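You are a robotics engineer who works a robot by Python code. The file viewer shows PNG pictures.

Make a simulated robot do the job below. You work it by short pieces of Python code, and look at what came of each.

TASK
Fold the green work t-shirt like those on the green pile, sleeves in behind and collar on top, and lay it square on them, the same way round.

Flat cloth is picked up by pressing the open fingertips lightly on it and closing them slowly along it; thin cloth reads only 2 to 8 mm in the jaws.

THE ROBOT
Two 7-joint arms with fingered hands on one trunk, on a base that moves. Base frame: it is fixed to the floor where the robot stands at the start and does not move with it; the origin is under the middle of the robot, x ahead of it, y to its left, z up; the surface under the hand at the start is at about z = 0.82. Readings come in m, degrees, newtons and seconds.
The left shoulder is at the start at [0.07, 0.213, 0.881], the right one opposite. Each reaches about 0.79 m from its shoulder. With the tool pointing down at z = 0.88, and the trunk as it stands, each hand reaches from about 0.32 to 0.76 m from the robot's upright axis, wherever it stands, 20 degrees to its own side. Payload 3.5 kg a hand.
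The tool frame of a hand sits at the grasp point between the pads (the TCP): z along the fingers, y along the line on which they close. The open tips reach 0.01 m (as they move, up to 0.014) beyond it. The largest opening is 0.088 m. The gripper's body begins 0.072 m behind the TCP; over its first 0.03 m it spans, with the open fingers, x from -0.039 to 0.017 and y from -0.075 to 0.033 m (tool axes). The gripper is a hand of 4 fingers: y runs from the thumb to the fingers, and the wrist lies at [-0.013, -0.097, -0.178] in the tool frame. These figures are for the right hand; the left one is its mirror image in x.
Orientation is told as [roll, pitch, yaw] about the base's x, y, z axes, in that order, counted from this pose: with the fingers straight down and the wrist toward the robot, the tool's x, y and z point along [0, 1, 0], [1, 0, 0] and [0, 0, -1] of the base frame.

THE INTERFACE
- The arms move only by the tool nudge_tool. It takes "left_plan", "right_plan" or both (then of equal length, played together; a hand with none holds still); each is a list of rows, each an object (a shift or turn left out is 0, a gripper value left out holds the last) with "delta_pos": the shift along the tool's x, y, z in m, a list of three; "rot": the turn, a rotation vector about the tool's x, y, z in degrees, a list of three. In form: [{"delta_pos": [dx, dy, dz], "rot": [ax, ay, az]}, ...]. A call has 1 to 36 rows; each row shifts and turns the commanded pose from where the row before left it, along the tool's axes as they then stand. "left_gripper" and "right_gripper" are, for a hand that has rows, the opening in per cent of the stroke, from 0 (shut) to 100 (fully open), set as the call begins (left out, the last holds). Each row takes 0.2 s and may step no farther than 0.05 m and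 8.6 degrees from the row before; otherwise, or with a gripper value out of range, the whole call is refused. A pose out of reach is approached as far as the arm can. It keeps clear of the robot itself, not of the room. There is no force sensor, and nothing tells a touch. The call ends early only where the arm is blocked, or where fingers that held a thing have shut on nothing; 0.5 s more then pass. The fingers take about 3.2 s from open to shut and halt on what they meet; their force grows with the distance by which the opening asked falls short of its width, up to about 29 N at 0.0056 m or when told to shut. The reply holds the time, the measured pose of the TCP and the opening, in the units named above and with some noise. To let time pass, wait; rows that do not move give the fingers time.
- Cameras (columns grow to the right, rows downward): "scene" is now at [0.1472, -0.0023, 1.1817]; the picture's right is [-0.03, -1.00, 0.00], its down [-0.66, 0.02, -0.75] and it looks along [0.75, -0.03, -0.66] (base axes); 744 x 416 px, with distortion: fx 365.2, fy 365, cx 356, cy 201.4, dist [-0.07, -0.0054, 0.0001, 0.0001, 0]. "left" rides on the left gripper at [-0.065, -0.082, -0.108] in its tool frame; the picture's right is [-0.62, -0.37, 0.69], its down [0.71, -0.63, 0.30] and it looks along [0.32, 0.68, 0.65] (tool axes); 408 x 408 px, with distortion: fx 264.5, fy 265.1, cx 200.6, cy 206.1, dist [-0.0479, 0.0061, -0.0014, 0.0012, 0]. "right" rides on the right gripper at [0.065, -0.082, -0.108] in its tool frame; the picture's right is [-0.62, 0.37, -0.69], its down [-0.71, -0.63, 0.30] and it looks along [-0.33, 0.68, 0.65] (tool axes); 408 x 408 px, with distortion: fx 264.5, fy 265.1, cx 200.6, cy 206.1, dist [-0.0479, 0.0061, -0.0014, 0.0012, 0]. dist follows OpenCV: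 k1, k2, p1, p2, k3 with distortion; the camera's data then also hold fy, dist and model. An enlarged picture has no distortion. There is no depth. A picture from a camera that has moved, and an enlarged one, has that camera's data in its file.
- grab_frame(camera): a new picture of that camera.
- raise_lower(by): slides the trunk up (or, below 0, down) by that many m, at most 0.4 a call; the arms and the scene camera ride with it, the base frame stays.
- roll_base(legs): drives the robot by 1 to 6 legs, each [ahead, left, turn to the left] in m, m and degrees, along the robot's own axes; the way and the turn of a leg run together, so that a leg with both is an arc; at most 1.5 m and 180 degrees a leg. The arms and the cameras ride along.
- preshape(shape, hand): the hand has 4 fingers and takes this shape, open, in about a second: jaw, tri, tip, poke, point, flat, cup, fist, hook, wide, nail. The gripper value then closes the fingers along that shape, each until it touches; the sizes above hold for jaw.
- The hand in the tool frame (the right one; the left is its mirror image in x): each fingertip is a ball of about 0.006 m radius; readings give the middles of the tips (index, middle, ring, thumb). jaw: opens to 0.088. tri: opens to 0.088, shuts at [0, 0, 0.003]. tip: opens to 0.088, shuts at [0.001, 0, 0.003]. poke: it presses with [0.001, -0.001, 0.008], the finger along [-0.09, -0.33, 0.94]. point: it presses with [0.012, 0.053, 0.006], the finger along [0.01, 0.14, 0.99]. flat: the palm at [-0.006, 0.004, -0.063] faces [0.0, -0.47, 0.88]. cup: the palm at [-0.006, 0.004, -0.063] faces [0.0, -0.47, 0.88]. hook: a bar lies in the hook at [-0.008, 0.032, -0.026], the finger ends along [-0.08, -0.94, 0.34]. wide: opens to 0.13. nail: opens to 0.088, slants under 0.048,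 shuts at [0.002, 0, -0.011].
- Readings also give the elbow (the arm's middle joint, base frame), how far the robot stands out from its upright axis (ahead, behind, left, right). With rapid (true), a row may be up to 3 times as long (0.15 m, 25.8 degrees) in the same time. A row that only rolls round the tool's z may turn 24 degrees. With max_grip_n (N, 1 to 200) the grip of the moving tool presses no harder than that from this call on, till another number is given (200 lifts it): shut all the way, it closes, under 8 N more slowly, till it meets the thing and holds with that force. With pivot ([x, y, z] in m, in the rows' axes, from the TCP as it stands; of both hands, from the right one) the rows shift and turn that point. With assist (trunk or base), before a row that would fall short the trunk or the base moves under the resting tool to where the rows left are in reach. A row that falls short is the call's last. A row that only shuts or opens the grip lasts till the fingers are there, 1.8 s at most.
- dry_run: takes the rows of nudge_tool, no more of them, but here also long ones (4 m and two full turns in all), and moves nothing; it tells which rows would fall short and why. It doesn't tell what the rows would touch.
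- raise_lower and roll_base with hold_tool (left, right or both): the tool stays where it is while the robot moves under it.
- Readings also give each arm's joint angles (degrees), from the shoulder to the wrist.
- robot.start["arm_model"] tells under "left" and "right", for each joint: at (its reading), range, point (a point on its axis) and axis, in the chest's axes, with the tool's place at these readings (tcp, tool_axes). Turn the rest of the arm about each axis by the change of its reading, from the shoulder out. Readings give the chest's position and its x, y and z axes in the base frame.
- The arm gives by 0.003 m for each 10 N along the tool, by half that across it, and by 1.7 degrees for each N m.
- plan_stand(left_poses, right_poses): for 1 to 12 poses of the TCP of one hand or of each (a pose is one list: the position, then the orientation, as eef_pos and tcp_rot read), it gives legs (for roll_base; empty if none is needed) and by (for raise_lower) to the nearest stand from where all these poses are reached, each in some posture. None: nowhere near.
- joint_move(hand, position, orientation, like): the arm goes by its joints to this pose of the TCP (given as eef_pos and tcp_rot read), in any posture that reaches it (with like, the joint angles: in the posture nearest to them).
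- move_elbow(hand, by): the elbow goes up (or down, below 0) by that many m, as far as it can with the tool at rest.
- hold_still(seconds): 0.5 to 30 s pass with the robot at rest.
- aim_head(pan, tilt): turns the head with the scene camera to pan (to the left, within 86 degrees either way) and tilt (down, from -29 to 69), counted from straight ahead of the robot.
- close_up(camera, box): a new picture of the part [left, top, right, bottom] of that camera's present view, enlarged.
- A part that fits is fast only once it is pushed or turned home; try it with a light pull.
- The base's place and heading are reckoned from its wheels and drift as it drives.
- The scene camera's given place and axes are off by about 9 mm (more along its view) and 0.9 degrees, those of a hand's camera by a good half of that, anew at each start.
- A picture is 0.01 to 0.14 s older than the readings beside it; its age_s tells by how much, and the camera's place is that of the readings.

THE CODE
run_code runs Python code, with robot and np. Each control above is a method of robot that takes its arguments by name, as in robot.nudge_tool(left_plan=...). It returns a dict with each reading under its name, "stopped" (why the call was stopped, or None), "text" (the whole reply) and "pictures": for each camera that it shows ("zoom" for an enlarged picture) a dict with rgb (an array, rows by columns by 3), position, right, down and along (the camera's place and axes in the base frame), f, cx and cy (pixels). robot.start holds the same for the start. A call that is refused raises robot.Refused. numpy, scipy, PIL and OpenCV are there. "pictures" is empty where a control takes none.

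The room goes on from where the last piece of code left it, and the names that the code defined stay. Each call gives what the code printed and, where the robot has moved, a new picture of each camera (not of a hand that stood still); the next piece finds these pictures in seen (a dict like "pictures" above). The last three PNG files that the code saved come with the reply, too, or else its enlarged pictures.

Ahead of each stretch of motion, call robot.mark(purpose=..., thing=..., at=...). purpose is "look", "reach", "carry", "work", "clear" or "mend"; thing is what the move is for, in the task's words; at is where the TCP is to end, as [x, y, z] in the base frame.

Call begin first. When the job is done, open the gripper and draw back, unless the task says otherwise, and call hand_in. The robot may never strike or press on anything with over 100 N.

Request:
begin()

```text
The code runs in /workdir/runs/start0.
time: 0.0
left_eef_pos: [0.4816, 0.3197, 1.1448]
left_tcp_rot: [0.2, 0.2, -0.1]
left_opening: 0.0876
left_shape: jaw
left_fingertips: [[-0.0056, 0.0492, 0.0021], [0.0088, 0.0495, 0.0029], [0.0233, 0.0507, 0.0001], [0.0, -0.0501, 0.0012]]
left_joint angles: [163.6, 6.5, -1.6, 38.8, 48.3, -86.4, -54.7]
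left_elbow: [0.18, 0.2471, 1.1542]
right_eef_pos: [0.557, -0.0718, 1.1221]
right_tcp_rot: [0.0, -0.4, 0.0]
right_opening: 0.0876
right_shape: jaw
right_fingertips: [[0.0054, 0.0484, 0.0013], [-0.0087, 0.0502, 0.0028], [-0.0225, 0.0497, 0.0001], [-0.0006, -0.0496, 0.0013]]
right_joint angles: [149.4, -14.4, 6.6, 23.2, 23.0, -87.8, -7.2]
right_elbow: [0.2398, -0.136, 1.1121]
trunk travel left (down, up): [-0.444, 0.396]
robot x, y, heading: [-0.0018, 0.0035, -0.0]
stands out: [0.62, 0.26, 0.38, 0.28]
chest position: [0.0026, 0.001, 0.8808]
chest axes: [[1.0, 0.0, -0.0029], [0.0, 1.0, -0.0008], [0.0029, 0.0008, 1.0]]
head pan, tilt: [-2.0, 41.2]
at 0 s; pictures: scene, right, left
```

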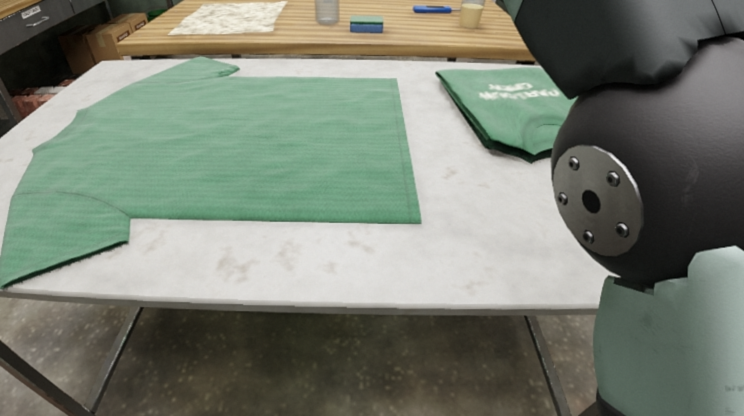

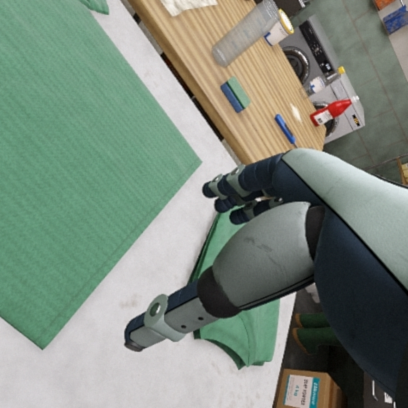

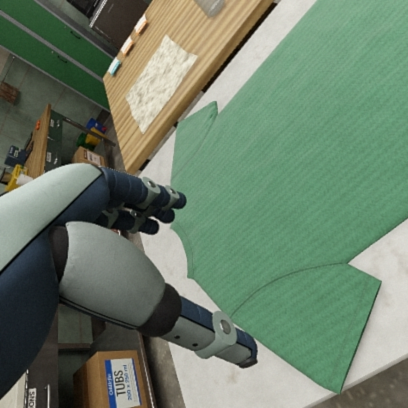

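```python
import numpy as np, cv2
from PIL import Image
S=robot.start
print(S.keys())
for k,v in S['pictures'].items():
    print(k,{a:(b if a!='rgb' else b.shape) for a,b in v.items()})
print(S['arm_model'])
print(S['text'])
import os
print(os.listdir('.'))
r=robot.close_up(camera='scene',box=[400,30,620,180])
print(r['text'])
print({a:(b if a!='rgb' else b.shape) for a,b in r['pictures']['zoom'].items()})
```

```text
dict_keys(['stopped', 'text', 'time', 'left_eef_pos', 'left_tcp_rot', 'left_opening', 'left_shape', 'left_fingertips', 'left_joint angles', 'left_elbow', 'right_eef_pos', 'right_tcp_rot', 'right_opening', 'right_shape', 'right_fingertips', 'right_joint angles', 'right_elbow', 'trunk travel left (down, up)', 'robot x, y, heading', 'stands out', 'chest position', 'chest axes', 'head pan, tilt', 'pictures', 'arm_model'])
scene {'position': array([ 0.1472, -0.0023,  1.1817]), 'right': array([-3.490e-02, -9.994e-01,  9.000e-04]), 'down': array([-0.6603,  0.0224, -0.7507]), 'along': array([ 0.7502, -0.0268, -0.6606]), 'f': 365.2, 'cx': 356.0, 'cy': 201.4, 'fy': 365.0, 'dist': array([-0.07  , -0.0054,  0.0001,  0.0001,  0.    ]), 'model': 'radial', 'age_s': 0.038, 'rgb': (416, 744, 3)}
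right {'position': array([ 0.475 , -0.0076,  1.2296]), 'right': array([ 0.3634, -0.6201,  0.6952]), 'down': array([-0.629 , -0.7138, -0.308 ]), 'along': array([ 0.6873, -0.3254, -0.6495]), 'f': 264.5, 'cx': 200.6, 'cy': 206.1, 'fy': 265.1, 'dist': array([-0.0479,  0.0061, -0.0014,  0.0012,  0.    ]), 'model': 'radial', 'age_s': 0.024, 'rgb': (408, 408, 3)}
left {'position': array([0.3998, 0.253 , 1.254 ]), 'right': array([-0.3732, -0.6158, -0.6939]), 'down': array([-0.6286,  0.7179, -0.299 ]), 'along': array([ 0.6824,  0.3246, -0.655 ]), 'f': 264.5, 'cx': 200.6, 'cy': 206.1, 'fy': 265.1, 'dist': array([-0.0479,  0.0061, -0.0014,  0.0012,  0.    ]), 'model': 'radial', 'age_s': 0.031, 'rgb': (408, 408, 3)}
{'left': {'at': [163.61, 6.5, -1.62, 38.79, 48.33, -86.4, -54.74], 'range': [[-66.0, 170.0], [-23.0, 147.0], [-147.0, 147.0], [2.0, 144.0], [-84.0, 84.0], [-115.0, 115.0], [-172.0, 172.0]], 'point': [[0.0675, 0.1447, 0.0005], [0.0675, 0.2122, 0.0005], [0.0921, 0.2221, 0.085], [0.1771, 0.2461, 0.2739], [0.3416, 0.2709, 0.4232], [0.3777, 0.3296, 0.445], [0.4109, 0.3298, 0.4012]], 'axis': [[0.0, -1.0, -0.0008], [-0.9602, -0.0002, 0.2794], [-0.2776, -0.1124, -0.9541], [-0.0588, 0.9933, -0.0999], [-0.5735, 0.0484, 0.8178], [0.6495, -0.5816, 0.4898], [-0.6037, -0.0027, 0.7972]], 'slides': [False, False, False, False, False, False, False], 'tcp': [0.475, 0.3177, 0.2673], 'tool_axes': [[0.0025, 1.0, 0.0053], [1.0, -0.0025, 0.0024], [0.0024, 0.0053, -1.0]]}, 'right': {'at': [149.43, -14.37, 6.61, 23.2, 23.04, -87.8, -7.25], 'range': [[-66.0, 170.0], [-23.0, 147.0], [-147.0, 147.0], [2.0, 144.0], [-84.0, 84.0], [-115.0, 115.0], [-172.0, 172.0]], 'point': [[0.0675, -0.1461, 0.0002], [0.0675, -0.2136, 0.0002], [0.1109, -0.1917, 0.0742], [0.2365, -0.1374, 0.2315], [0.3931, -0.0773, 0.3793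], [0.4515, -0.0865, 0.4209], [0.4851, -0.0865, 0.3774]], 'axis': [[0.0, -1.0, -0.0008], [0.8625, 0.0004, -0.5061], [0.4903, 0.2475, 0.8357], [-0.2241, 0.9624, -0.1535], [0.5811, 0.0055, -0.8138], [-0.0999, -0.9919, -0.078], [0.6116, 0.0006, -0.7911]], 'slides': [False, False, False, False, False, False, False], 'tcp': [0.5506, -0.0737, 0.2443], 'tool_axes': [[0.0001, 1.0, 0.0008], [0.9999, -0.0001, 0.0123], [0.0123, 0.0008, -0.9999]]}}
time: 0.0
left_eef_pos: [0.4816, 0.3197, 1.1448]
left_tcp_rot: [0.2, 0.2, -0.1]
left_opening: 0.0876
left_shape: jaw
left_fingertips: [[-0.0056, 0.0492, 0.0021], [0.0088, 0.0495, 0.0029], [0.0233, 0.0507, 0.0001], [0.0, -0.0501, 0.0012]]
left_joint angles: [163.6, 6.5, -1.6, 38.8, 48.3, -86.4, -54.7]
left_elbow: [0.18, 0.2471, 1.1542]
right_eef_pos: [0.557, -0.0718, 1.1221]
right_tcp_rot: [0.0, -0.4, 0.0]
right_opening: 0.0876
right_shape: jaw
right_fingertips: [[0.0054, 0.0484, 0.0013], [-0.0087, 0.0502, 0.0028], [-0.0225, 0.0497, 0.0001], [-0.0006, -0.0496, 0.0013]]
right_joint angles: [149.4, -14.4, 6.6, 23.2, 23.0, -87.8, -7.2]
right_elbow: [0.2398, -0.136, 1.1121]
trunk travel left (down, up): [-0.444, 0.396]
robot x, y, heading: [-0.0018, 0.0035, -0.0]
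stands out: [0.62, 0.26, 0.38, 0.28]
chest position: [0.0026, 0.001, 0.8808]
chest axes: [[1.0, 0.0, -0.0029], [0.0, 1.0, -0.0008], [0.0029, 0.0008, 1.0]]
head pan, tilt: [-2.0, 41.2]
['now.json', '.link', '.new', '.mark', '.shown', 'printed.txt', 'pics']
2.58 times; it has an f, cx and cy of its own
{'position': array([ 0.1472, -0.0023,  1.1817]), 'right': array([-3.490e-02, -9.994e-01,  9.000e-04]), 'down': array([-0.6603,  0.0224, -0.7507]), 'along': array([ 0.7502, -0.0268, -0.6606]), 'f': 942.0, 'cx': -48.2, 'cy': 472.0, 'age_s': 0.038, 'rgb': (417, 744, 3)}
at 0 s; pictures: 002_zoom.png
```

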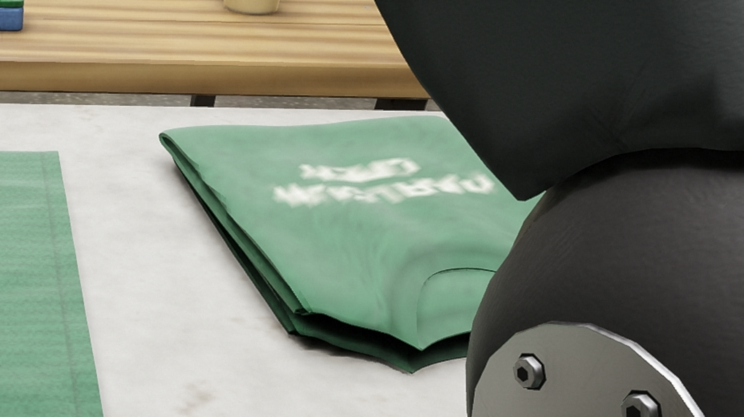

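```python
def ray(p,u,v):
    if 'dist' in p and p['dist'] is not None:
        K=np.array([[p['f'],0,p['cx']],[0,p.get('fy',p['f']),p['cy']],[0,0,1]])
        x,y=cv2.undistortPoints(np.array([[[u,v]]],float),K,np.array(p['dist'],float)).ravel()
    else:
        x=(u-p['cx'])/p['f']; y=(v-p['cy'])/p['f']
    d=np.array(p['right'])*x+np.array(p['down'])*y+np.array(p['along'])
    return np.array(p['position']),d/np.linalg.norm(d)
def hit(p,u,v,z=0.82):
    o,d=ray(p,u,v); return o+d*(z-o[2])/d[2]
def proj(p,P):
    P=np.atleast_2d(P)-p['position']
    x=P@p['right']; y=P@p['down']; z=P@p['along']
    x=x/z;y=y/z
    if 'dist' in p and p['dist'] is not None:
        k1,k2,p1,p2,k3=p['dist']; r2=x*x+y*y
        rad=1+k1*r2+k2*r2*r2+k3*r2**3
        xd=x*rad+2*p1*x*y+p2*(r2+2*x*x); yd=y*rad+p1*(r2+2*y*y)+2*p2*x*y
        bad=(r2>2.6)|(z<=0)
        x=np.where(bad,-99,xd);y=np.where(bad,-99,yd)
    return np.stack([x*p['f']+p['cx'],y*p.get('fy',p['f'])+p['cy']],-1)
def tri(obs):
    A=np.zeros((3,3));b=np.zeros(3);rs=[]
    for p,u,v in obs:
        o,d=ray(p,u,v);M=np.eye(3)-np.outer(d,d);A+=M;b+=M@o;rs.append((o,d))
    X=np.linalg.solve(A,b)
    return X,[float(np.linalg.norm(np.cross(X-o,d))) for o,d in rs]
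def ortho(p,z=0.82,xr=(0.25,1.15),yr=(-0.85,0.85),res=0.0015,grid=True,name=None):
    xs=np.arange(xr[1],xr[0],-res); ys=np.arange(yr[1],yr[0],-res)
    X,Y=np.meshgrid(xs,ys,indexing='ij')
    uv=proj(p,np.stack([X.ravel(),Y.ravel(),np.full(X.size,z)],-1)).reshape(X.shape+(2,)).astype(np.float32)
    im=cv2.remap(np.ascontiguousarray(p['rgb']),uv[...,0],uv[...,1],cv2.INTER_CUBIC)
    if grid:
        ov=im.copy()
        for x in np.arange(np.ceil(xr[0]*10)/10,xr[1],0.1):
            r=int(round((xr[1]-x)/res)); cv2.line(ov,(0,r),(im.shape[1],r),(255,0,0),1); cv2.putText(im,'%.1f'%x,(2,r-2),0,0.4,(255,255,0),1);cv2.putText(ov,'%.1f'%x,(2,r-2),0,0.4,(255,255,0),1)
        for y in np.arange(np.ceil(yr[0]*10)/10,yr[1],0.1):
            c=int(round((yr[1]-y)/res)); cv2.line(ov,(c,0),(c,im.shape[0]),(255,0,0),1); cv2.putText(im,'%.1f'%y,(c+2,12),0,0.4,(255,255,0),1);cv2.putText(ov,'%.1f'%y,(c+2,12),0,0.4,(255,255,0),1)
        im=cv2.addWeighted(im,0.65,ov,0.35,0)
    if name: Image.fromarray(im).save(name)
    return im
P0=S['pictures']
print(tri([(P0['scene'],421,223),(P0['right'],43,349)]))
print(tri([(P0['scene'],397,78.5),(P0['right'],202,162)]))
print(tri([(P0['scene'],129,242),(P0['left'],381,281)]))
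print(tri([(P0['scene'],131,218),(P0['left'],348,263)]))
print(tri([(P0['scene'],0,288),(P0['left'],340,393)]))
for k in P0: ortho(P0[k],name='o_%s.png'%k)
```

```text
(array([ 0.51164006, -0.1135233 ,  0.81865209]), [0.006034902809926095, 0.006034902809926137])
(array([ 1.01664543, -0.14265035,  0.82127542]), [0.008548717110576922, 0.008548717110576998])
(array([0.48175652, 0.29067477, 0.82488822]), [0.0023604645846006436, 0.002360464584600674])
(array([0.52584912, 0.30555469, 0.8279116 ]), [0.0023289959137892434, 0.0023289959137893536])
(array([0.40347432, 0.43094038, 0.82666841]), [0.0033350704240693433, 0.003335070424069281])
at 0 s; pictures: o_scene.png, o_right.png, o_left.png
```

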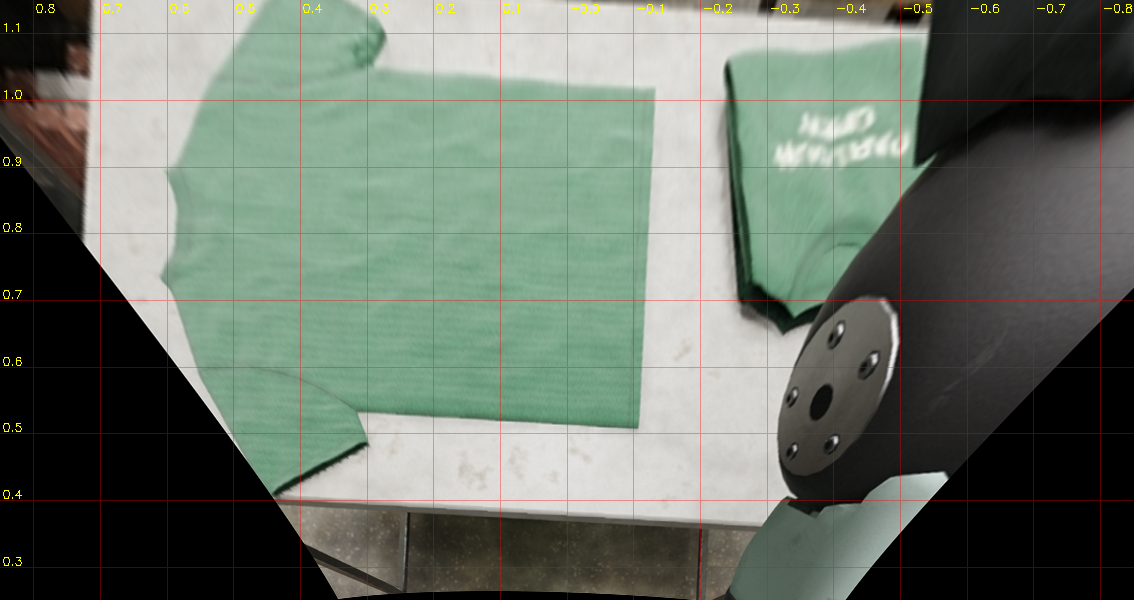

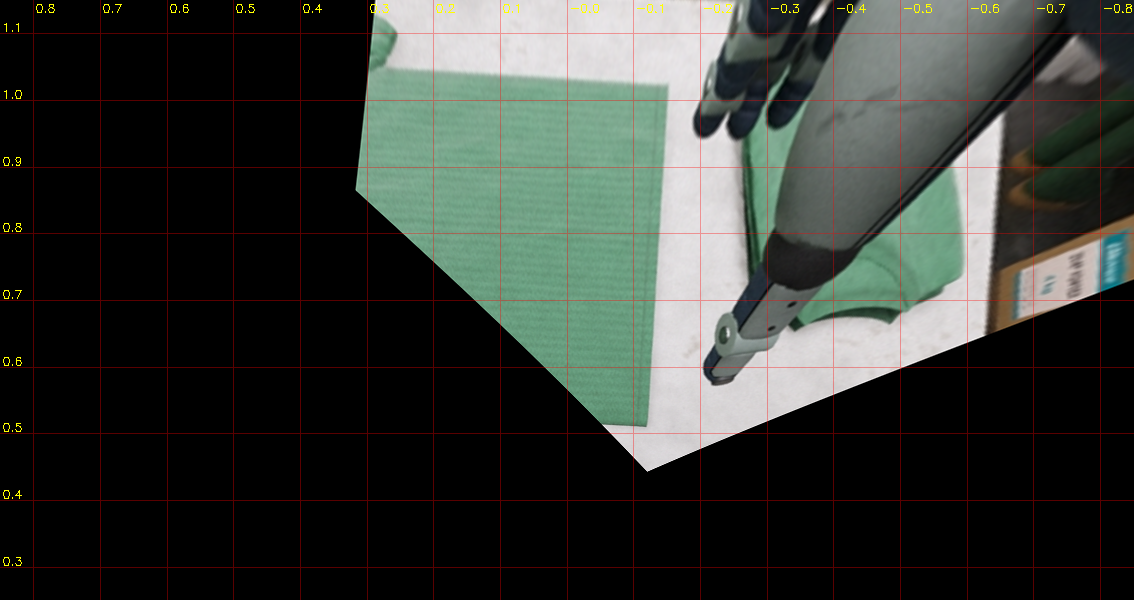

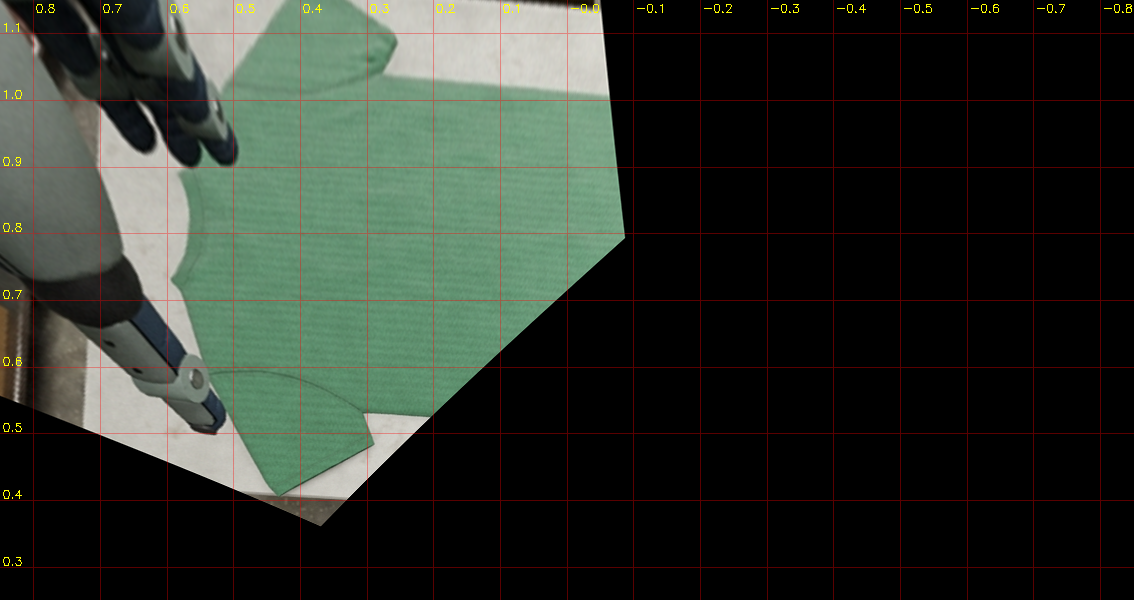

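```python
from scipy.spatial.transform import Rotation as Rot
R0=np.array([[0,1,0],[1,0,0],[0,0,-1]],float).T
def rpy2R(rpy): return Rot.from_euler('xyz',rpy,degrees=True).as_matrix()@R0
def R2rpy(R): return Rot.from_matrix(R@R0.T).as_euler('xyz',degrees=True)
AM=S['arm_model']
def fk(hand,q,full=False):
    m=AM[hand]; T=np.eye(4); pts=[]
    for i in range(7):
        a=np.array(m['axis'][i]);a/=np.linalg.norm(a);p=np.array(m['point'][i])
        pts.append(T[:3,:3]@p+T[:3,3])
        R=Rot.from_rotvec(a*np.radians(q[i]-m['at'][i])).as_matrix()
        Ti=np.eye(4);Ti[:3,:3]=R;Ti[:3,3]=p-R@p
        T=T@Ti
    P=T[:3,:3]@np.array(m['tcp'])+T[:3,3]; R=T[:3,:3]@np.array(m['tool_axes']).T
    return (P,R,np.array(pts)) if full else (P,R)
for h in ['left','right']:
    P,R,pts=fk(h,[0,0,0,0,0,0,0],True); print(h,np.round(P,3),np.round(R,2),np.round(pts,3),sep='\n')
for L,Rr in [([0.44,0.40,0.83,0,0,0],[0.53,-0.09,0.83,0,0,0]),([0.86,0.40,0.83,0,0,0],[0.70,-0.09,0.83,0,0,0]),([1.12,0.35,0.83,0,0,0],[1.0,-0.12,0.83,0,0,0]),([1.12,0.35,0.83,0,-30,0],[1.0,-0.12,0.83,0,-30,0])]:
    try:
        r=robot.plan_stand(left_poses=[L],right_poses=[Rr]); print(r['text'])
    except Exception as e: print(e)
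r=robot.close_up(camera='scene',box=[0,40,260,300])
r=robot.close_up(camera='right',box=[170,190,340,400])
r=robot.close_up(camera='left',box=[140,80,400,400])
```

```text
left
[ 0.04   0.2   -0.789]
[[-0.   0.8 -0.6]
 [ 1.   0.   0. ]
 [ 0.  -0.6 -0.8]]
[[ 0.068  0.145  0.   ]
 [ 0.067  0.212  0.001]
 [ 0.068  0.212 -0.088]
 [ 0.039  0.212 -0.295]
 [ 0.069  0.213 -0.516]
 [ 0.069  0.213 -0.588]
 [ 0.069  0.213 -0.643]]
right
[ 0.04  -0.2   -0.789]
[[ 0.   0.8 -0.6]
 [ 1.   0.   0. ]
 [ 0.  -0.6 -0.8]]
[[ 0.068 -0.146  0.   ]
 [ 0.068 -0.214  0.   ]
 [ 0.068 -0.214 -0.088]
 [ 0.039 -0.213 -0.295]
 [ 0.069 -0.213 -0.517]
 [ 0.069 -0.213 -0.589]
 [ 0.069 -0.213 -0.644]]
legs: []
by: 0.0
legs: [[0.225, 0.15, 0.0]]
by: 0.1
legs: [[0.375, 0.15, 0.0], [0.0, 0.0, -15.0]]
by: 0.2
legs: [[0.375, 0.15, 0.0], [0.0, 0.0, -15.0]]
by: 0.2
at 0 s; pictures: scene, 007_zoom.png, 008_zoom.png, 009_zoom.png
```

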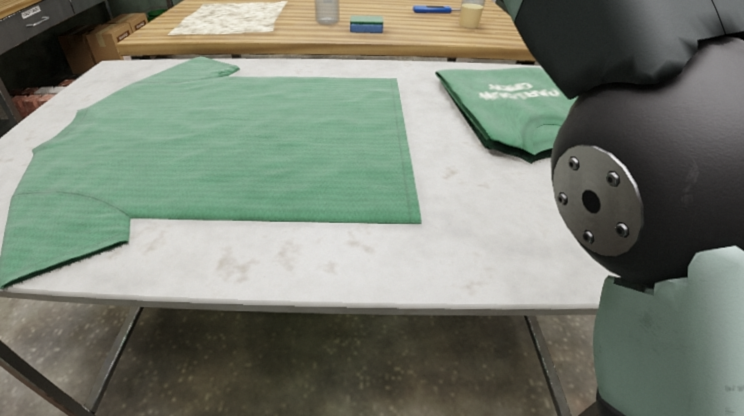

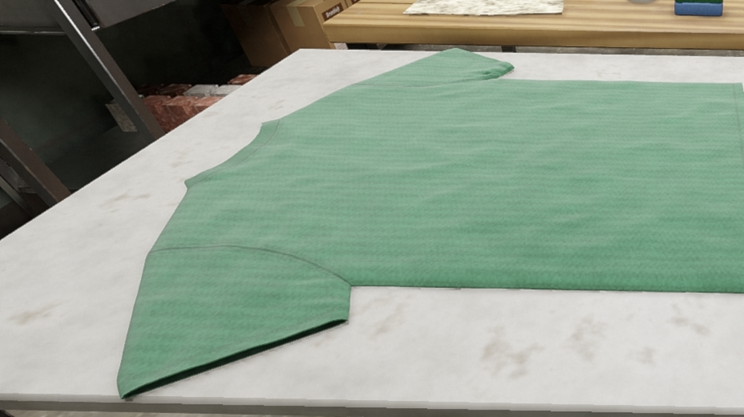

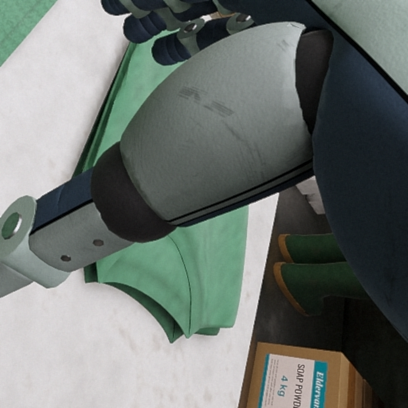

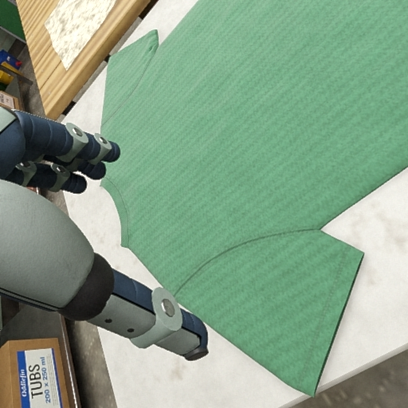

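```python
robot.mark(purpose="reach",thing="green work t-shirt",at=[0.557,-0.072,1.122])
r=robot.raise_lower(by=0.3,hold_tool='both'); print(r['text'])
last=r
```

```text
time: 4.9
left_eef_pos: [0.4815, 0.3201, 1.1433]
left_tcp_rot: [0.0, 0.2, -0.2]
left_opening: 0.0876
left_shape: jaw
left_fingertips: [[-0.0056, 0.0492, 0.0021], [0.0088, 0.0495, 0.0029], [0.0233, 0.0507, 0.0001], [0.0, -0.0501, 0.0012]]
left_joint angles: [164.4, 54.1, 35.8, 112.0, 61.8, -11.5, -39.6]
left_elbow: [0.1431, 0.442, 1.353]
right_eef_pos: [0.556, -0.0714, 1.1206]
right_tcp_rot: [-0.2, -0.2, 0.0]
right_opening: 0.0877
right_shape: jaw
right_fingertips: [[0.0054, 0.0484, 0.0013], [-0.0087, 0.0502, 0.0028], [-0.0225, 0.0497, 0.0001], [-0.0006, -0.0496, 0.0013]]
right_joint angles: [150.4, 4.1, 36.2, 98.1, 36.3, -16.5, 0.6]
right_elbow: [0.2362, -0.2171, 1.4249]
trunk travel left (down, up): [-0.744, 0.096]
robot x, y, heading: [-0.0018, 0.0035, -0.0]
stands out: [0.62, 0.26, 0.52, 0.28]
chest position: [0.003, 0.0013, 1.1792]
chest axes: [[1.0, 0.0, -0.0027], [0.0, 1.0, -0.0012], [0.0027, 0.0012, 1.0]]
head pan, tilt: [-2.0, 41.2]
at 5 s; pictures: scene
```

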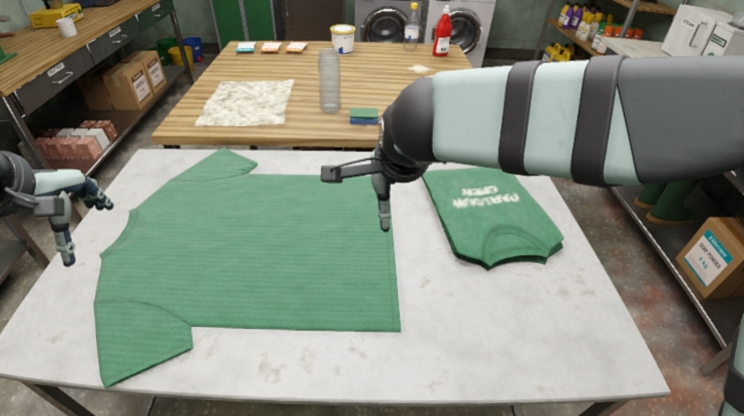

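```python
P1=dict(seen)
z1=robot.close_up(camera='scene',box=[400,155,600,275])['pictures']['zoom']
Image.fromarray(z1['rgb']).save('zp.png')
ortho(P1['scene'],name='o_scene.png',xr=(0.3,1.25))
ortho(z1,z=0.845,name='o_pile.png',xr=(0.58,1.12),yr=(-0.68,-0.14),res=0.0007)
print(P1['scene']['position'],P1['scene']['along'])
print(tri([(P0['scene'],421,223),(P1['scene'],400.5,331.5)]))
print(tri([(P0['scene'],129,242),(P1['scene'],193,347.5)]))
print(tri([(P0['scene'],131,218),(P1['scene'],191.5,326.5)]))
```

```text
[ 0.1477 -0.0015  1.4801] [ 0.7504 -0.0271 -0.6605]
(array([ 0.50553613, -0.10372588,  0.82390584]), [0.002093963998682772, 0.002093963998682709])
(array([0.48612037, 0.29878486, 0.81764813]), [0.00083239727332017, 0.0008323972733202026])
(array([0.52788839, 0.31150119, 0.82359478]), [0.0010010519064565847, 0.0010010519064567432])
at 5 s; pictures: zp.png, o_scene.png, o_pile.png
```

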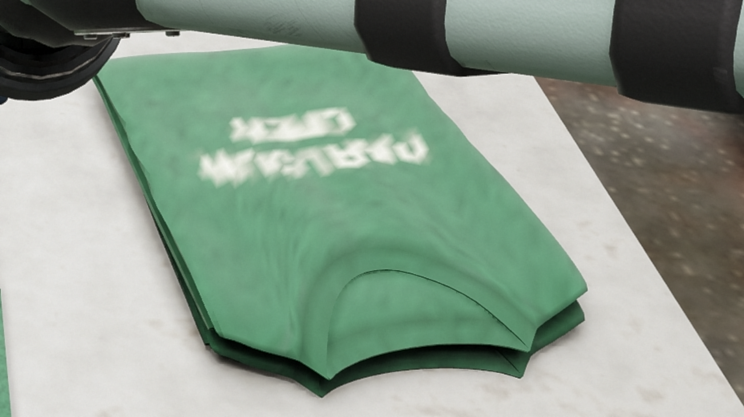

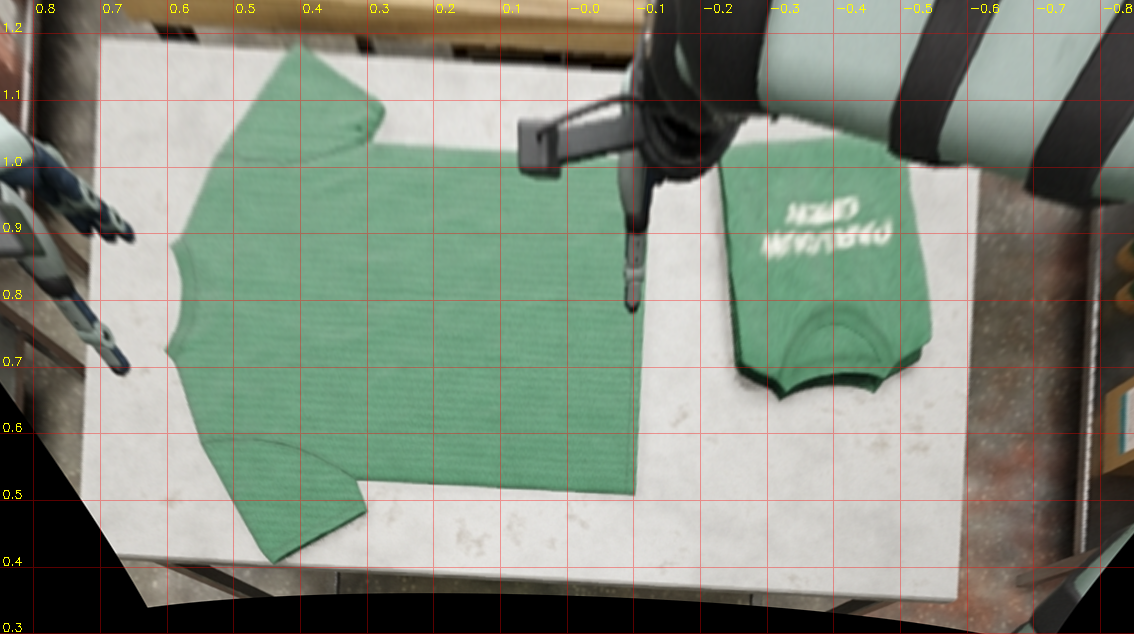

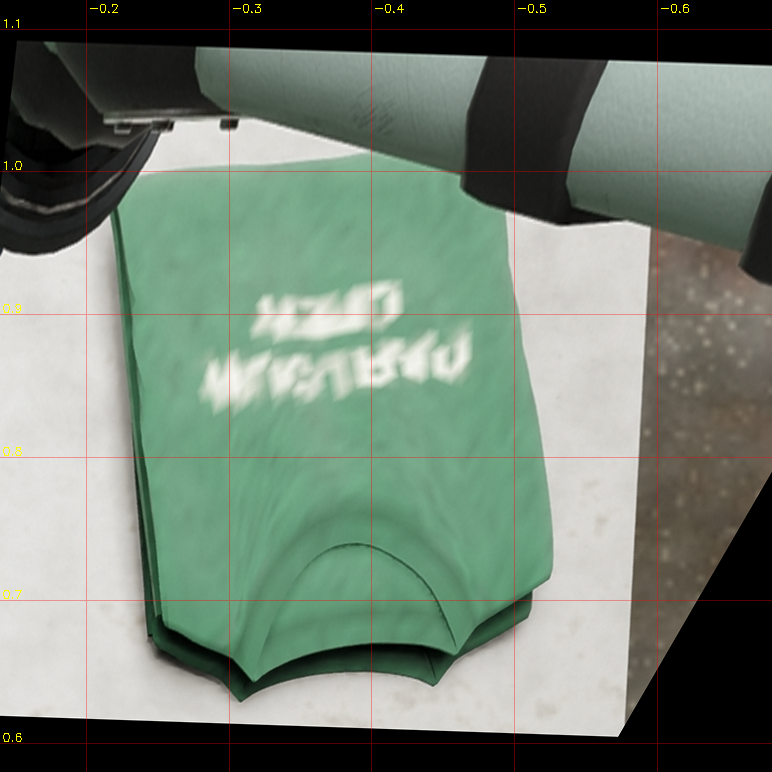

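```python
z0={'position': np.array([ 0.1472, -0.0023,  1.1817]), 'right': np.array([-3.490e-02, -9.994e-01,  9.000e-04]), 'down': np.array([-0.6603,  0.0224, -0.7507]), 'along': np.array([ 0.7502, -0.0268, -0.6606]), 'f': 942.0, 'cx': -48.2, 'cy': 472.0}
np.set_printoptions(precision=4,suppress=True)
for n,a,b in [('topcollar',(419,350),(329,379)),('lowcollar',(411,373),(322,397)),('shoulder',(304,314),(220,335)),('farleft',(160,133),(97,77))]:
    print(n,tri([(z0,*a),(z1,*b)]))
za=robot.close_up(camera='scene',box=[70,270,270,400])['pictures']['zoom']
zb=robot.close_up(camera='scene',box=[110,135,290,235])['pictures']['zoom']
zc=robot.close_up(camera='scene',box=[330,290,490,416])['pictures']['zoom']
for n,uv in dict(hemN=(400.5,331.5),pitN=(191.5,326.5),slvN1=(193,347.5),slvN2=(105,387),shN=(95,303),colN=(100,255),colF=(130,210),shF=(168,182),slvF2=(222,148.5),slvF1=(258,165),pitF=(247,175)).items():
    print(n,hit(P1['scene'],*uv))
for uv in [(0,376),(300,398),(500,402),(670,396),(137,149),(330,151),(545,170)]:
    print('table',hit(P1['scene'],*uv))
```

```text
topcollar (array([ 0.6485, -0.3226,  0.8373]), [0.0012640695430482167, 0.0012640695430482026])
lowcollar (array([ 0.6464, -0.3216,  0.8207]), [0.0015455425793157835, 0.0015455425793157807])
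shoulder (array([ 0.6833, -0.2568,  0.8441]), [0.0009123387289083993, 0.0009123387289083283])
farleft (array([ 0.9501, -0.2139,  0.8619]), [0.0020213062711912557, 0.0020213062711911])
hemN [ 0.5083 -0.1023  0.82  ]
pitN [0.5293 0.314  0.82  ]
slvN1 [0.4844 0.2983 0.82  ]
slvN2 [0.4061 0.4416 0.82  ]
shN [0.5851 0.5451 0.82  ]
colN [0.7215 0.5994 0.82  ]
colF [0.8827 0.5918 0.82  ]
shF [1.0037 0.527  0.82  ]
slvF2 [1.1784 0.4066 0.82  ]
slvF1 [1.079  0.2696 0.82  ]
pitF [1.0286 0.2943 0.82  ]
table [0.4136 0.6716 0.82  ]
table [0.3883 0.0857 0.82  ]
table [ 0.3662 -0.2582  0.82  ]
table [ 0.3443 -0.5791  0.82  ]
table [1.191  0.7028 0.82  ]
table [1.1487 0.0473 0.82  ]
table [ 1.0258 -0.6207  0.82  ]
at 5 s; pictures: 014_zoom.png, 015_zoom.png, 016_zoom.png
```

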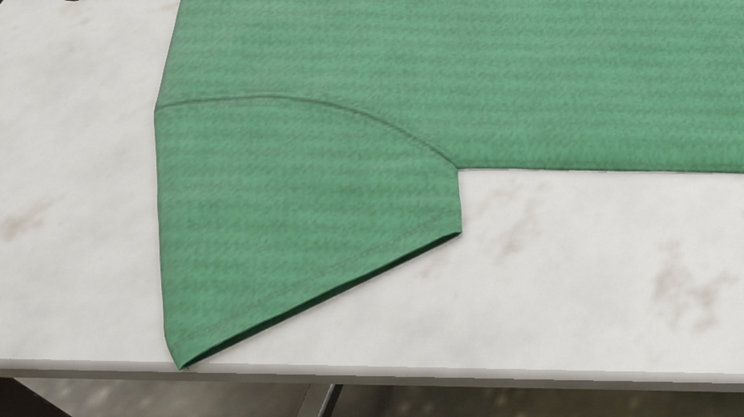

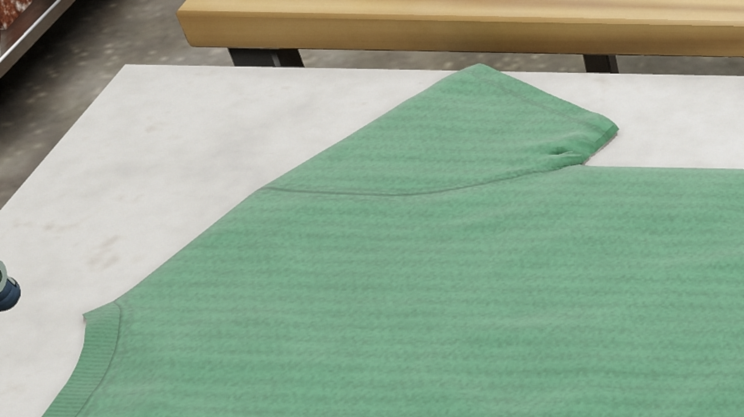

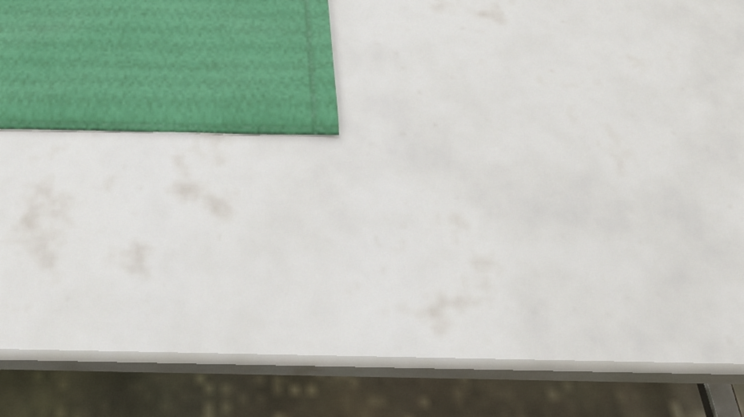

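```python
robot.mark(purpose="look",thing="table edge and green work t-shirt",at=[0.556,-0.071,1.121])
r=robot.aim_head(pan=0,tilt=62); print(r['text']); last=r
```

```text
time: 6.1
left_eef_pos: [0.4818, 0.32, 1.1439]
left_tcp_rot: [0.0, 0.2, -0.2]
left_opening: 0.0876
left_shape: jaw
left_fingertips: [[-0.0056, 0.0492, 0.0021], [0.0088, 0.0495, 0.0029], [0.0233, 0.0507, 0.0001], [0.0, -0.0501, 0.0012]]
left_joint angles: [164.5, 54.0, 35.9, 111.9, 61.9, -11.6, -39.7]
left_elbow: [0.1431, 0.442, 1.353]
right_eef_pos: [0.5562, -0.0716, 1.1217]
right_tcp_rot: [-0.2, -0.3, 0.0]
right_opening: 0.0877
right_shape: jaw
right_fingertips: [[0.0054, 0.0484, 0.0013], [-0.0087, 0.0502, 0.0028], [-0.0225, 0.0497, 0.0001], [-0.0006, -0.0496, 0.0013]]
right_joint angles: [150.5, 4.1, 36.2, 98.0, 36.3, -16.6, 0.6]
right_elbow: [0.2362, -0.2171, 1.4249]
trunk travel left (down, up): [-0.744, 0.096]
robot x, y, heading: [-0.0018, 0.0035, -0.0]
stands out: [0.62, 0.26, 0.52, 0.28]
chest position: [0.0031, 0.0013, 1.1791]
chest axes: [[1.0, 0.0, -0.0028], [0.0, 1.0, -0.0012], [0.0028, 0.0012, 1.0]]
head pan, tilt: [-0.1, 62.0]
at 6 s; pictures: scene
```

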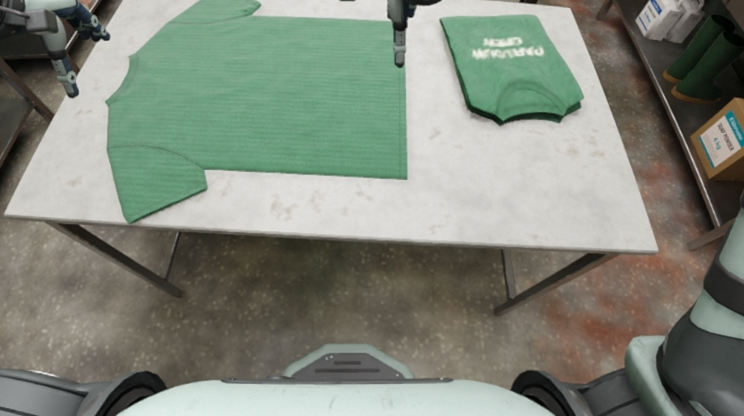

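```python
P2=dict(seen); sc=P2['scene']
print(sc['position'],sc['along'])
print('legs',hit(sc,180,295,0),hit(sc,497,314,0))
for z in [0.1,0.2,0.3,0.5,0.82]:
    print('base',z,hit(sc,345,343,z),hit(sc,283,372,z),hit(sc,412,375,z))
for z in [1.2,1.25,1.3]: print('chest',z,hit(sc,340,378,z),hit(sc,160,390,z))
z2=robot.close_up(camera='scene',box=[410,0,630,135])['pictures']['zoom']
zz=robot.close_up(camera='scene',box=[240,310,460,416])['pictures']['zoom']
Image.fromarray(zz['rgb']).save('zz.png')
ortho(sc,name='o_scene.png',xr=(0.3,1.25))
ortho(z2,z=0.855,name='o_pile.png',xr=(0.58,1.12),yr=(-0.68,-0.14),res=0.0007);
```

```text
[0.1243 0.0016 1.4499] [ 0.4669 -0.0018 -0.8843]
legs [0.4636 0.7089 0.    ] [ 0.3895 -0.5537  0.    ]
base 0.1 [0.2762 0.0382 0.1   ] [0.1802 0.2484 0.1   ] [ 0.1708 -0.19    0.1   ]
base 0.2 [0.265  0.0355 0.2   ] [0.1761 0.2301 0.2   ] [ 0.1673 -0.1758  0.2   ]
base 0.3 [0.2537 0.0328 0.3   ] [0.1719 0.2118 0.3   ] [ 0.1639 -0.1616  0.3   ]
base 0.5 [0.2312 0.0274 0.5   ] [0.1637 0.1753 0.5   ] [ 0.157  -0.1332  0.5   ]
base 0.82 [0.1952 0.0187 0.82  ] [0.1504 0.1168 0.82  ] [ 0.146  -0.0878  0.82  ]
chest 1.2 [0.1314 0.0113 1.2   ] [0.122  0.1247 1.2   ]
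chest 1.25 [0.13   0.0094 1.25  ] [0.1225 0.1001 1.25  ]
chest 1.3 [0.1285 0.0074 1.3   ] [0.1229 0.0755 1.3   ]
at 6 s; pictures: zz.png, o_scene.png, o_pile.png
```

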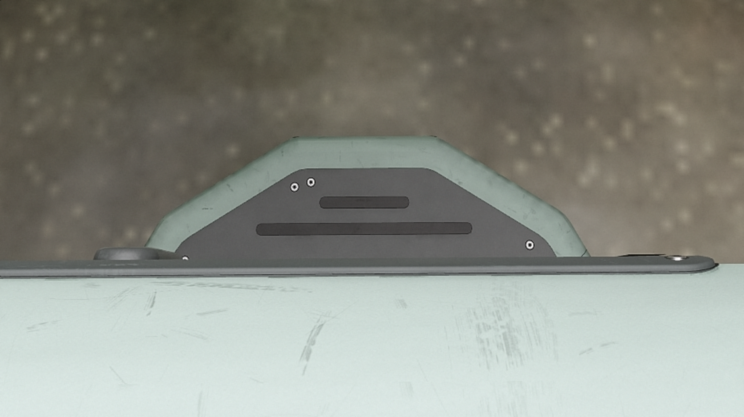

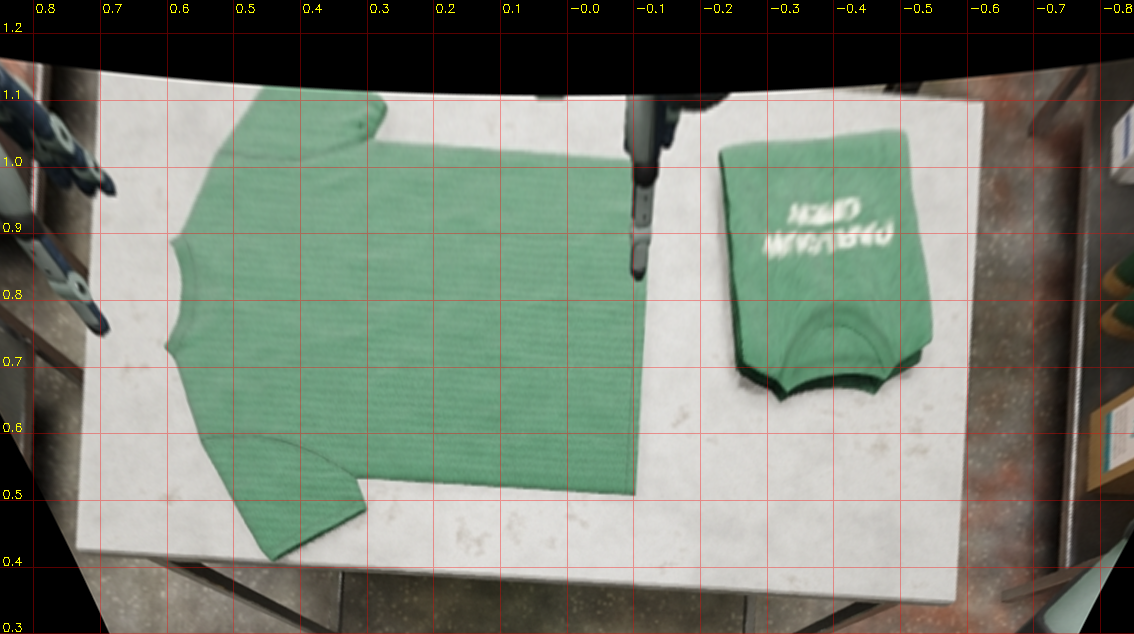

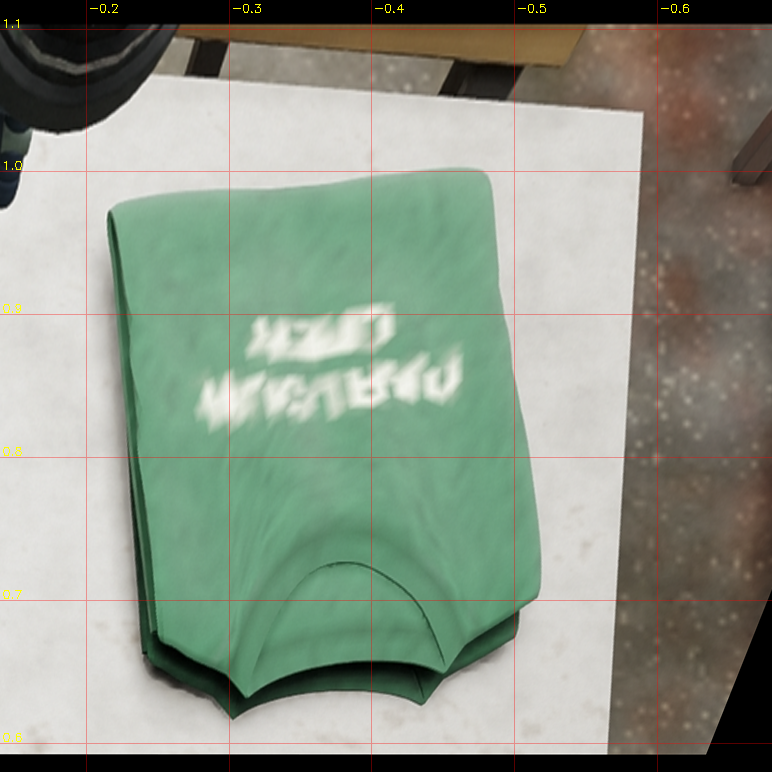

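```python
from scipy.spatial.transform import Slerp
from scipy.interpolate import PchipInterpolator
TH=np.radians(-3.0); ZT=0.82
RT=Rot.from_euler('z',TH).as_matrix()
def W(u,v,h=0): return RT@np.array([u,v,0.])+np.array([0,0,ZT+h])
def UV(P): q=RT.T@np.array(P); return np.array([q[0],q[1],q[2]-ZT])
def Ori(yaw,tv=0,tu=0):  # yaw in table frame, then tilt about v (+: fingers point to robot), then about u (+: fingers point left)
    return RT@Rot.from_euler('x',tu,degrees=True).as_matrix()@Rot.from_euler('y',tv,degrees=True).as_matrix()@Rot.from_euler('z',yaw,degrees=True).as_matrix()@R0
def meas(r,h): return np.array(r[h+'_eef_pos']),rpy2R(r[h+'_tcp_rot'])
CMD={h:meas(last,h) for h in ['left','right']}
def rows_from(start,poses):
    p,R=start; out=[]
    for p2,R2 in poses:
        out.append({'delta_pos':[float(x) for x in R.T@(p2-p)],'rot':[float(x) for x in np.degrees(Rot.from_matrix(R.T@R2).as_rotvec())]})
        p,R=p2,R2
    return out
def path(start,wps,n,ts=None,ease=True):
    ps=np.array([start[0]]+[w[0] for w in wps]); Rs=Rot.from_matrix([start[1]]+[w[1] for w in wps])
    if ts is None: ts=np.linspace(0,1,len(ps))
    else: ts=np.array([0]+list(ts),float); ts/=ts[-1]
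    s=np.arange(1,n+1)/n
    if ease: s=0.5*s+0.5*(0.5-0.5*np.cos(np.pi*s))
    s=np.clip(s,0,1)
    P=PchipInterpolator(ts,ps)(s) if len(ps)>2 else ps[0]+np.outer(s,ps[1]-ps[0])
    RR=Slerp(ts,Rs)(s).as_matrix()
    return list(zip(P,RR))
def brief(r):
    print('t',r['time'],'stopped',r['stopped'],'base',r['robot x, y, heading'],'chest z',r['chest position'][2])
    for h in ['left','right']:
        p,R=meas(r,h); e=p-CMD[h][0]
        print(h,'uvh',UV(p),'err mm',np.round(e*1000,1),'ang',round(np.degrees(Rot.from_matrix(CMD[h][1].T@R).magnitude()),2),'open',r[h+'_opening'],'q',r[h+'_joint angles'])
def go(L=None,R=None,lg=None,rg=None,dry=False,quiet=False,**kw):
    global last
    a={}
    if L is not None: a['left_plan']=rows_from(CMD['left'],L)
    if R is not None: a['right_plan']=rows_from(CMD['right'],R)
    if dry:
        r=robot.dry_run(**a); print(r['text']); return r
    if lg is not None: a['left_gripper']=lg
    if rg is not None: a['right_gripper']=rg
    r=robot.nudge_tool(**a,**kw); last=r
    if L is not None: CMD['left']=L[-1]
    if R is not None: CMD['right']=R[-1]
    if not quiet: brief(r)
    if r['stopped']: print(r['text'])
    return r
def basepose(r=None):
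    r=r or last; x,y,h=r['robot x, y, heading']; return np.array([x,y,0.]),Rot.from_euler('z',h,degrees=True).as_matrix()
def asif(poses,u,v,hd,dz=0):
    # poses as seen from a stand (u,v,heading in table frame), put into the present stand
    b=W(u,v)*[1,1,0]+np.array([0,0,dz]); Rb=RT@Rot.from_euler('z',hd,degrees=True).as_matrix(); b0,Rb0=basepose()
    return [(b0+Rb0@Rb.T@(p-b),Rb0@Rb.T@R) for p,R in poses]
Lw=[(W(0.428,0.432,0.05),Ori(-65)),(W(0.428,0.432,0.0),Ori(-65)),(W(0.36,0.41,0.07),Ori(-70,10)),(W(0.29,0.41,0.11),Ori(-75,20))]
Rw=[(W(0.53,-0.035,0.05),Ori(75)),(W(0.53,-0.035,0.0),Ori(75)),(W(0.45,-0.015,0.04),Ori(78,10)),(W(0.36,-0.015,0.06),Ori(80,20))]
Lw2=[(W(0.44,0.41,0.17),Ori(-80,35)),(W(0.56,0.41,0.11),Ori(-85,48)),(W(0.61,0.41,0.03),Ori(-85,55))]
Rw2=[(W(0.44,-0.015,0.09),Ori(85,35)),(W(0.50,-0.015,0.06),Ori(85,48)),(W(0.525,-0.015,0.03),Ori(85,55))]
for ub in [0.0,-0.05]:
  print('== stand',ub)
  go(L=asif(Lw,ub,0.19,0)+asif(Lw[-1:]+Lw2,0.18,0.19,0)[1:],R=asif(Rw,ub,0.19,0)+asif(Rw[-1:]+Rw2,0.18,0.19,0)[1:],dry=True)
```

```text
== stand 0.0
every row is in reach
left fingertips at the last pose, as now bent (base frame): [[0.425, 0.174, 0.85], [0.432, 0.175, 0.838], [0.443, 0.176, 0.828], [0.424, 0.273, 0.854]]
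right fingertips at the last pose, as now bent (base frame): [[0.341, -0.153, 0.849], [0.348, -0.153, 0.837], [0.359, -0.154, 0.827], [0.34, -0.252, 0.852]]
== stand -0.05
every row is in reach
left fingertips at the last pose, as now bent (base frame): [[0.425, 0.174, 0.85], [0.432, 0.175, 0.838], [0.443, 0.176, 0.828], [0.424, 0.273, 0.854]]
right fingertips at the last pose, as now bent (base frame): [[0.341, -0.153, 0.849], [0.348, -0.153, 0.837], [0.359, -0.154, 0.827], [0.34, -0.252, 0.852]]
at 6 s; pictures: scene
```

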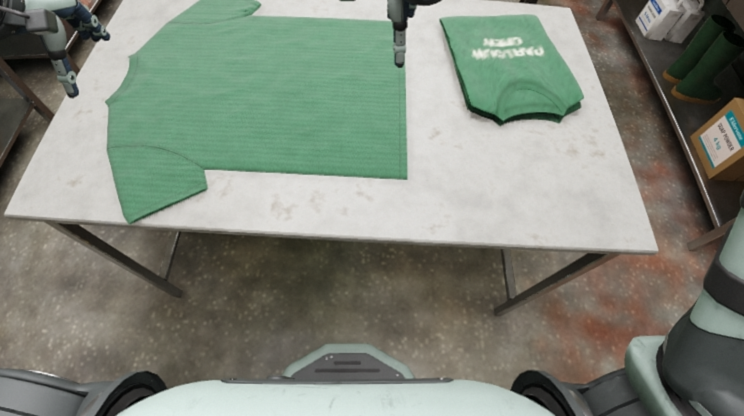

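```python
def roll_to(u,v,hd,hold=None):
    global last
    b0,Rb0=basepose(); h0=last['robot x, y, heading'][2]
    d=Rb0.T@(W(u,v)*[1,1,0]-b0); dh=hd+np.degrees(TH)-h0
    # a leg with a turn is an arc: turn the chord back by half the turn
    a=np.radians(dh); k=1 if abs(a)<1e-4 else (a/2)/np.sin(a/2)
    d=Rot.from_euler('z',-a/2).as_matrix()@d*k
    kw={'hold_tool':hold} if hold else {}
    r=robot.roll_base(legs=[[float(d[0]),float(d[1]),float(dh)]],**kw); last=r
    for h in CMD:
        if not(hold=='both' or hold==h): CMD[h]=meas(r,h)
    brief(r)
    if r['stopped']: print(r['text'])
    return r
robot.mark(purpose="reach",thing="green work t-shirt: near sleeve and near hem corner",at=list(W(0.53,-0.04,0.0)))
roll_to(0.0,0.19,0)
L=path(CMD['left'],[(W(0.428,0.428,0.04),Ori(-65))],14)
R=path(CMD['right'],[(W(0.53,-0.045,0.04),Ori(75))],14)
r=go(L,R,lg=60,rg=55)
print(r['left_fingertips'],r['right_fingertips'],r['left_elbow'],r['right_elbow'])
```

```text
t 8.4 stopped None base [0.012, 0.1902, -2.7] chest z 1.1789
left uvh [0.4808 0.5123 0.3245] err mm [0. 0. 0.] ang 0.0 open 0.0876 q [164.6, 54.0, 35.9, 111.9, 61.9, -11.7, -39.6]
right uvh [0.5571 0.1212 0.3016] err mm [0. 0. 0.] ang 0.0 open 0.0877 q [150.5, 4.1, 36.2, 98.0, 36.4, -16.6, 0.6]
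t 12.3 stopped None base [0.012, 0.1901, -2.7] chest z 1.1787
left uvh [0.4275 0.4269 0.0406] err mm [-0.5 -1.1  0.6] ang 0.32 open 0.0527 q [118.7, 60.7, 29.9, 113.3, 17.7, -11.4, -106.5]
right uvh [ 0.5292 -0.0461  0.0405] err mm [-0.8 -1.   0.5] ang 0.22 open 0.0491 q [113.7, 31.6, 10.6, 82.7, -17.4, -33.8, -89.7]
[[-0.0043, 0.0317, 0.0039], [0.0096, 0.0317, 0.003], [0.0228, 0.0323, 0.0], [0.0002, -0.0331, 0.002]] [[0.0041, 0.0311, 0.0041], [-0.0093, 0.0302, 0.0029], [-0.0236, 0.0312, -0.0009], [0.0, -0.0307, 0.0023]] [0.2529, 0.6422, 1.232] [0.306, -0.1879, 1.255]
at 12 s; pictures: scene, right, left
```

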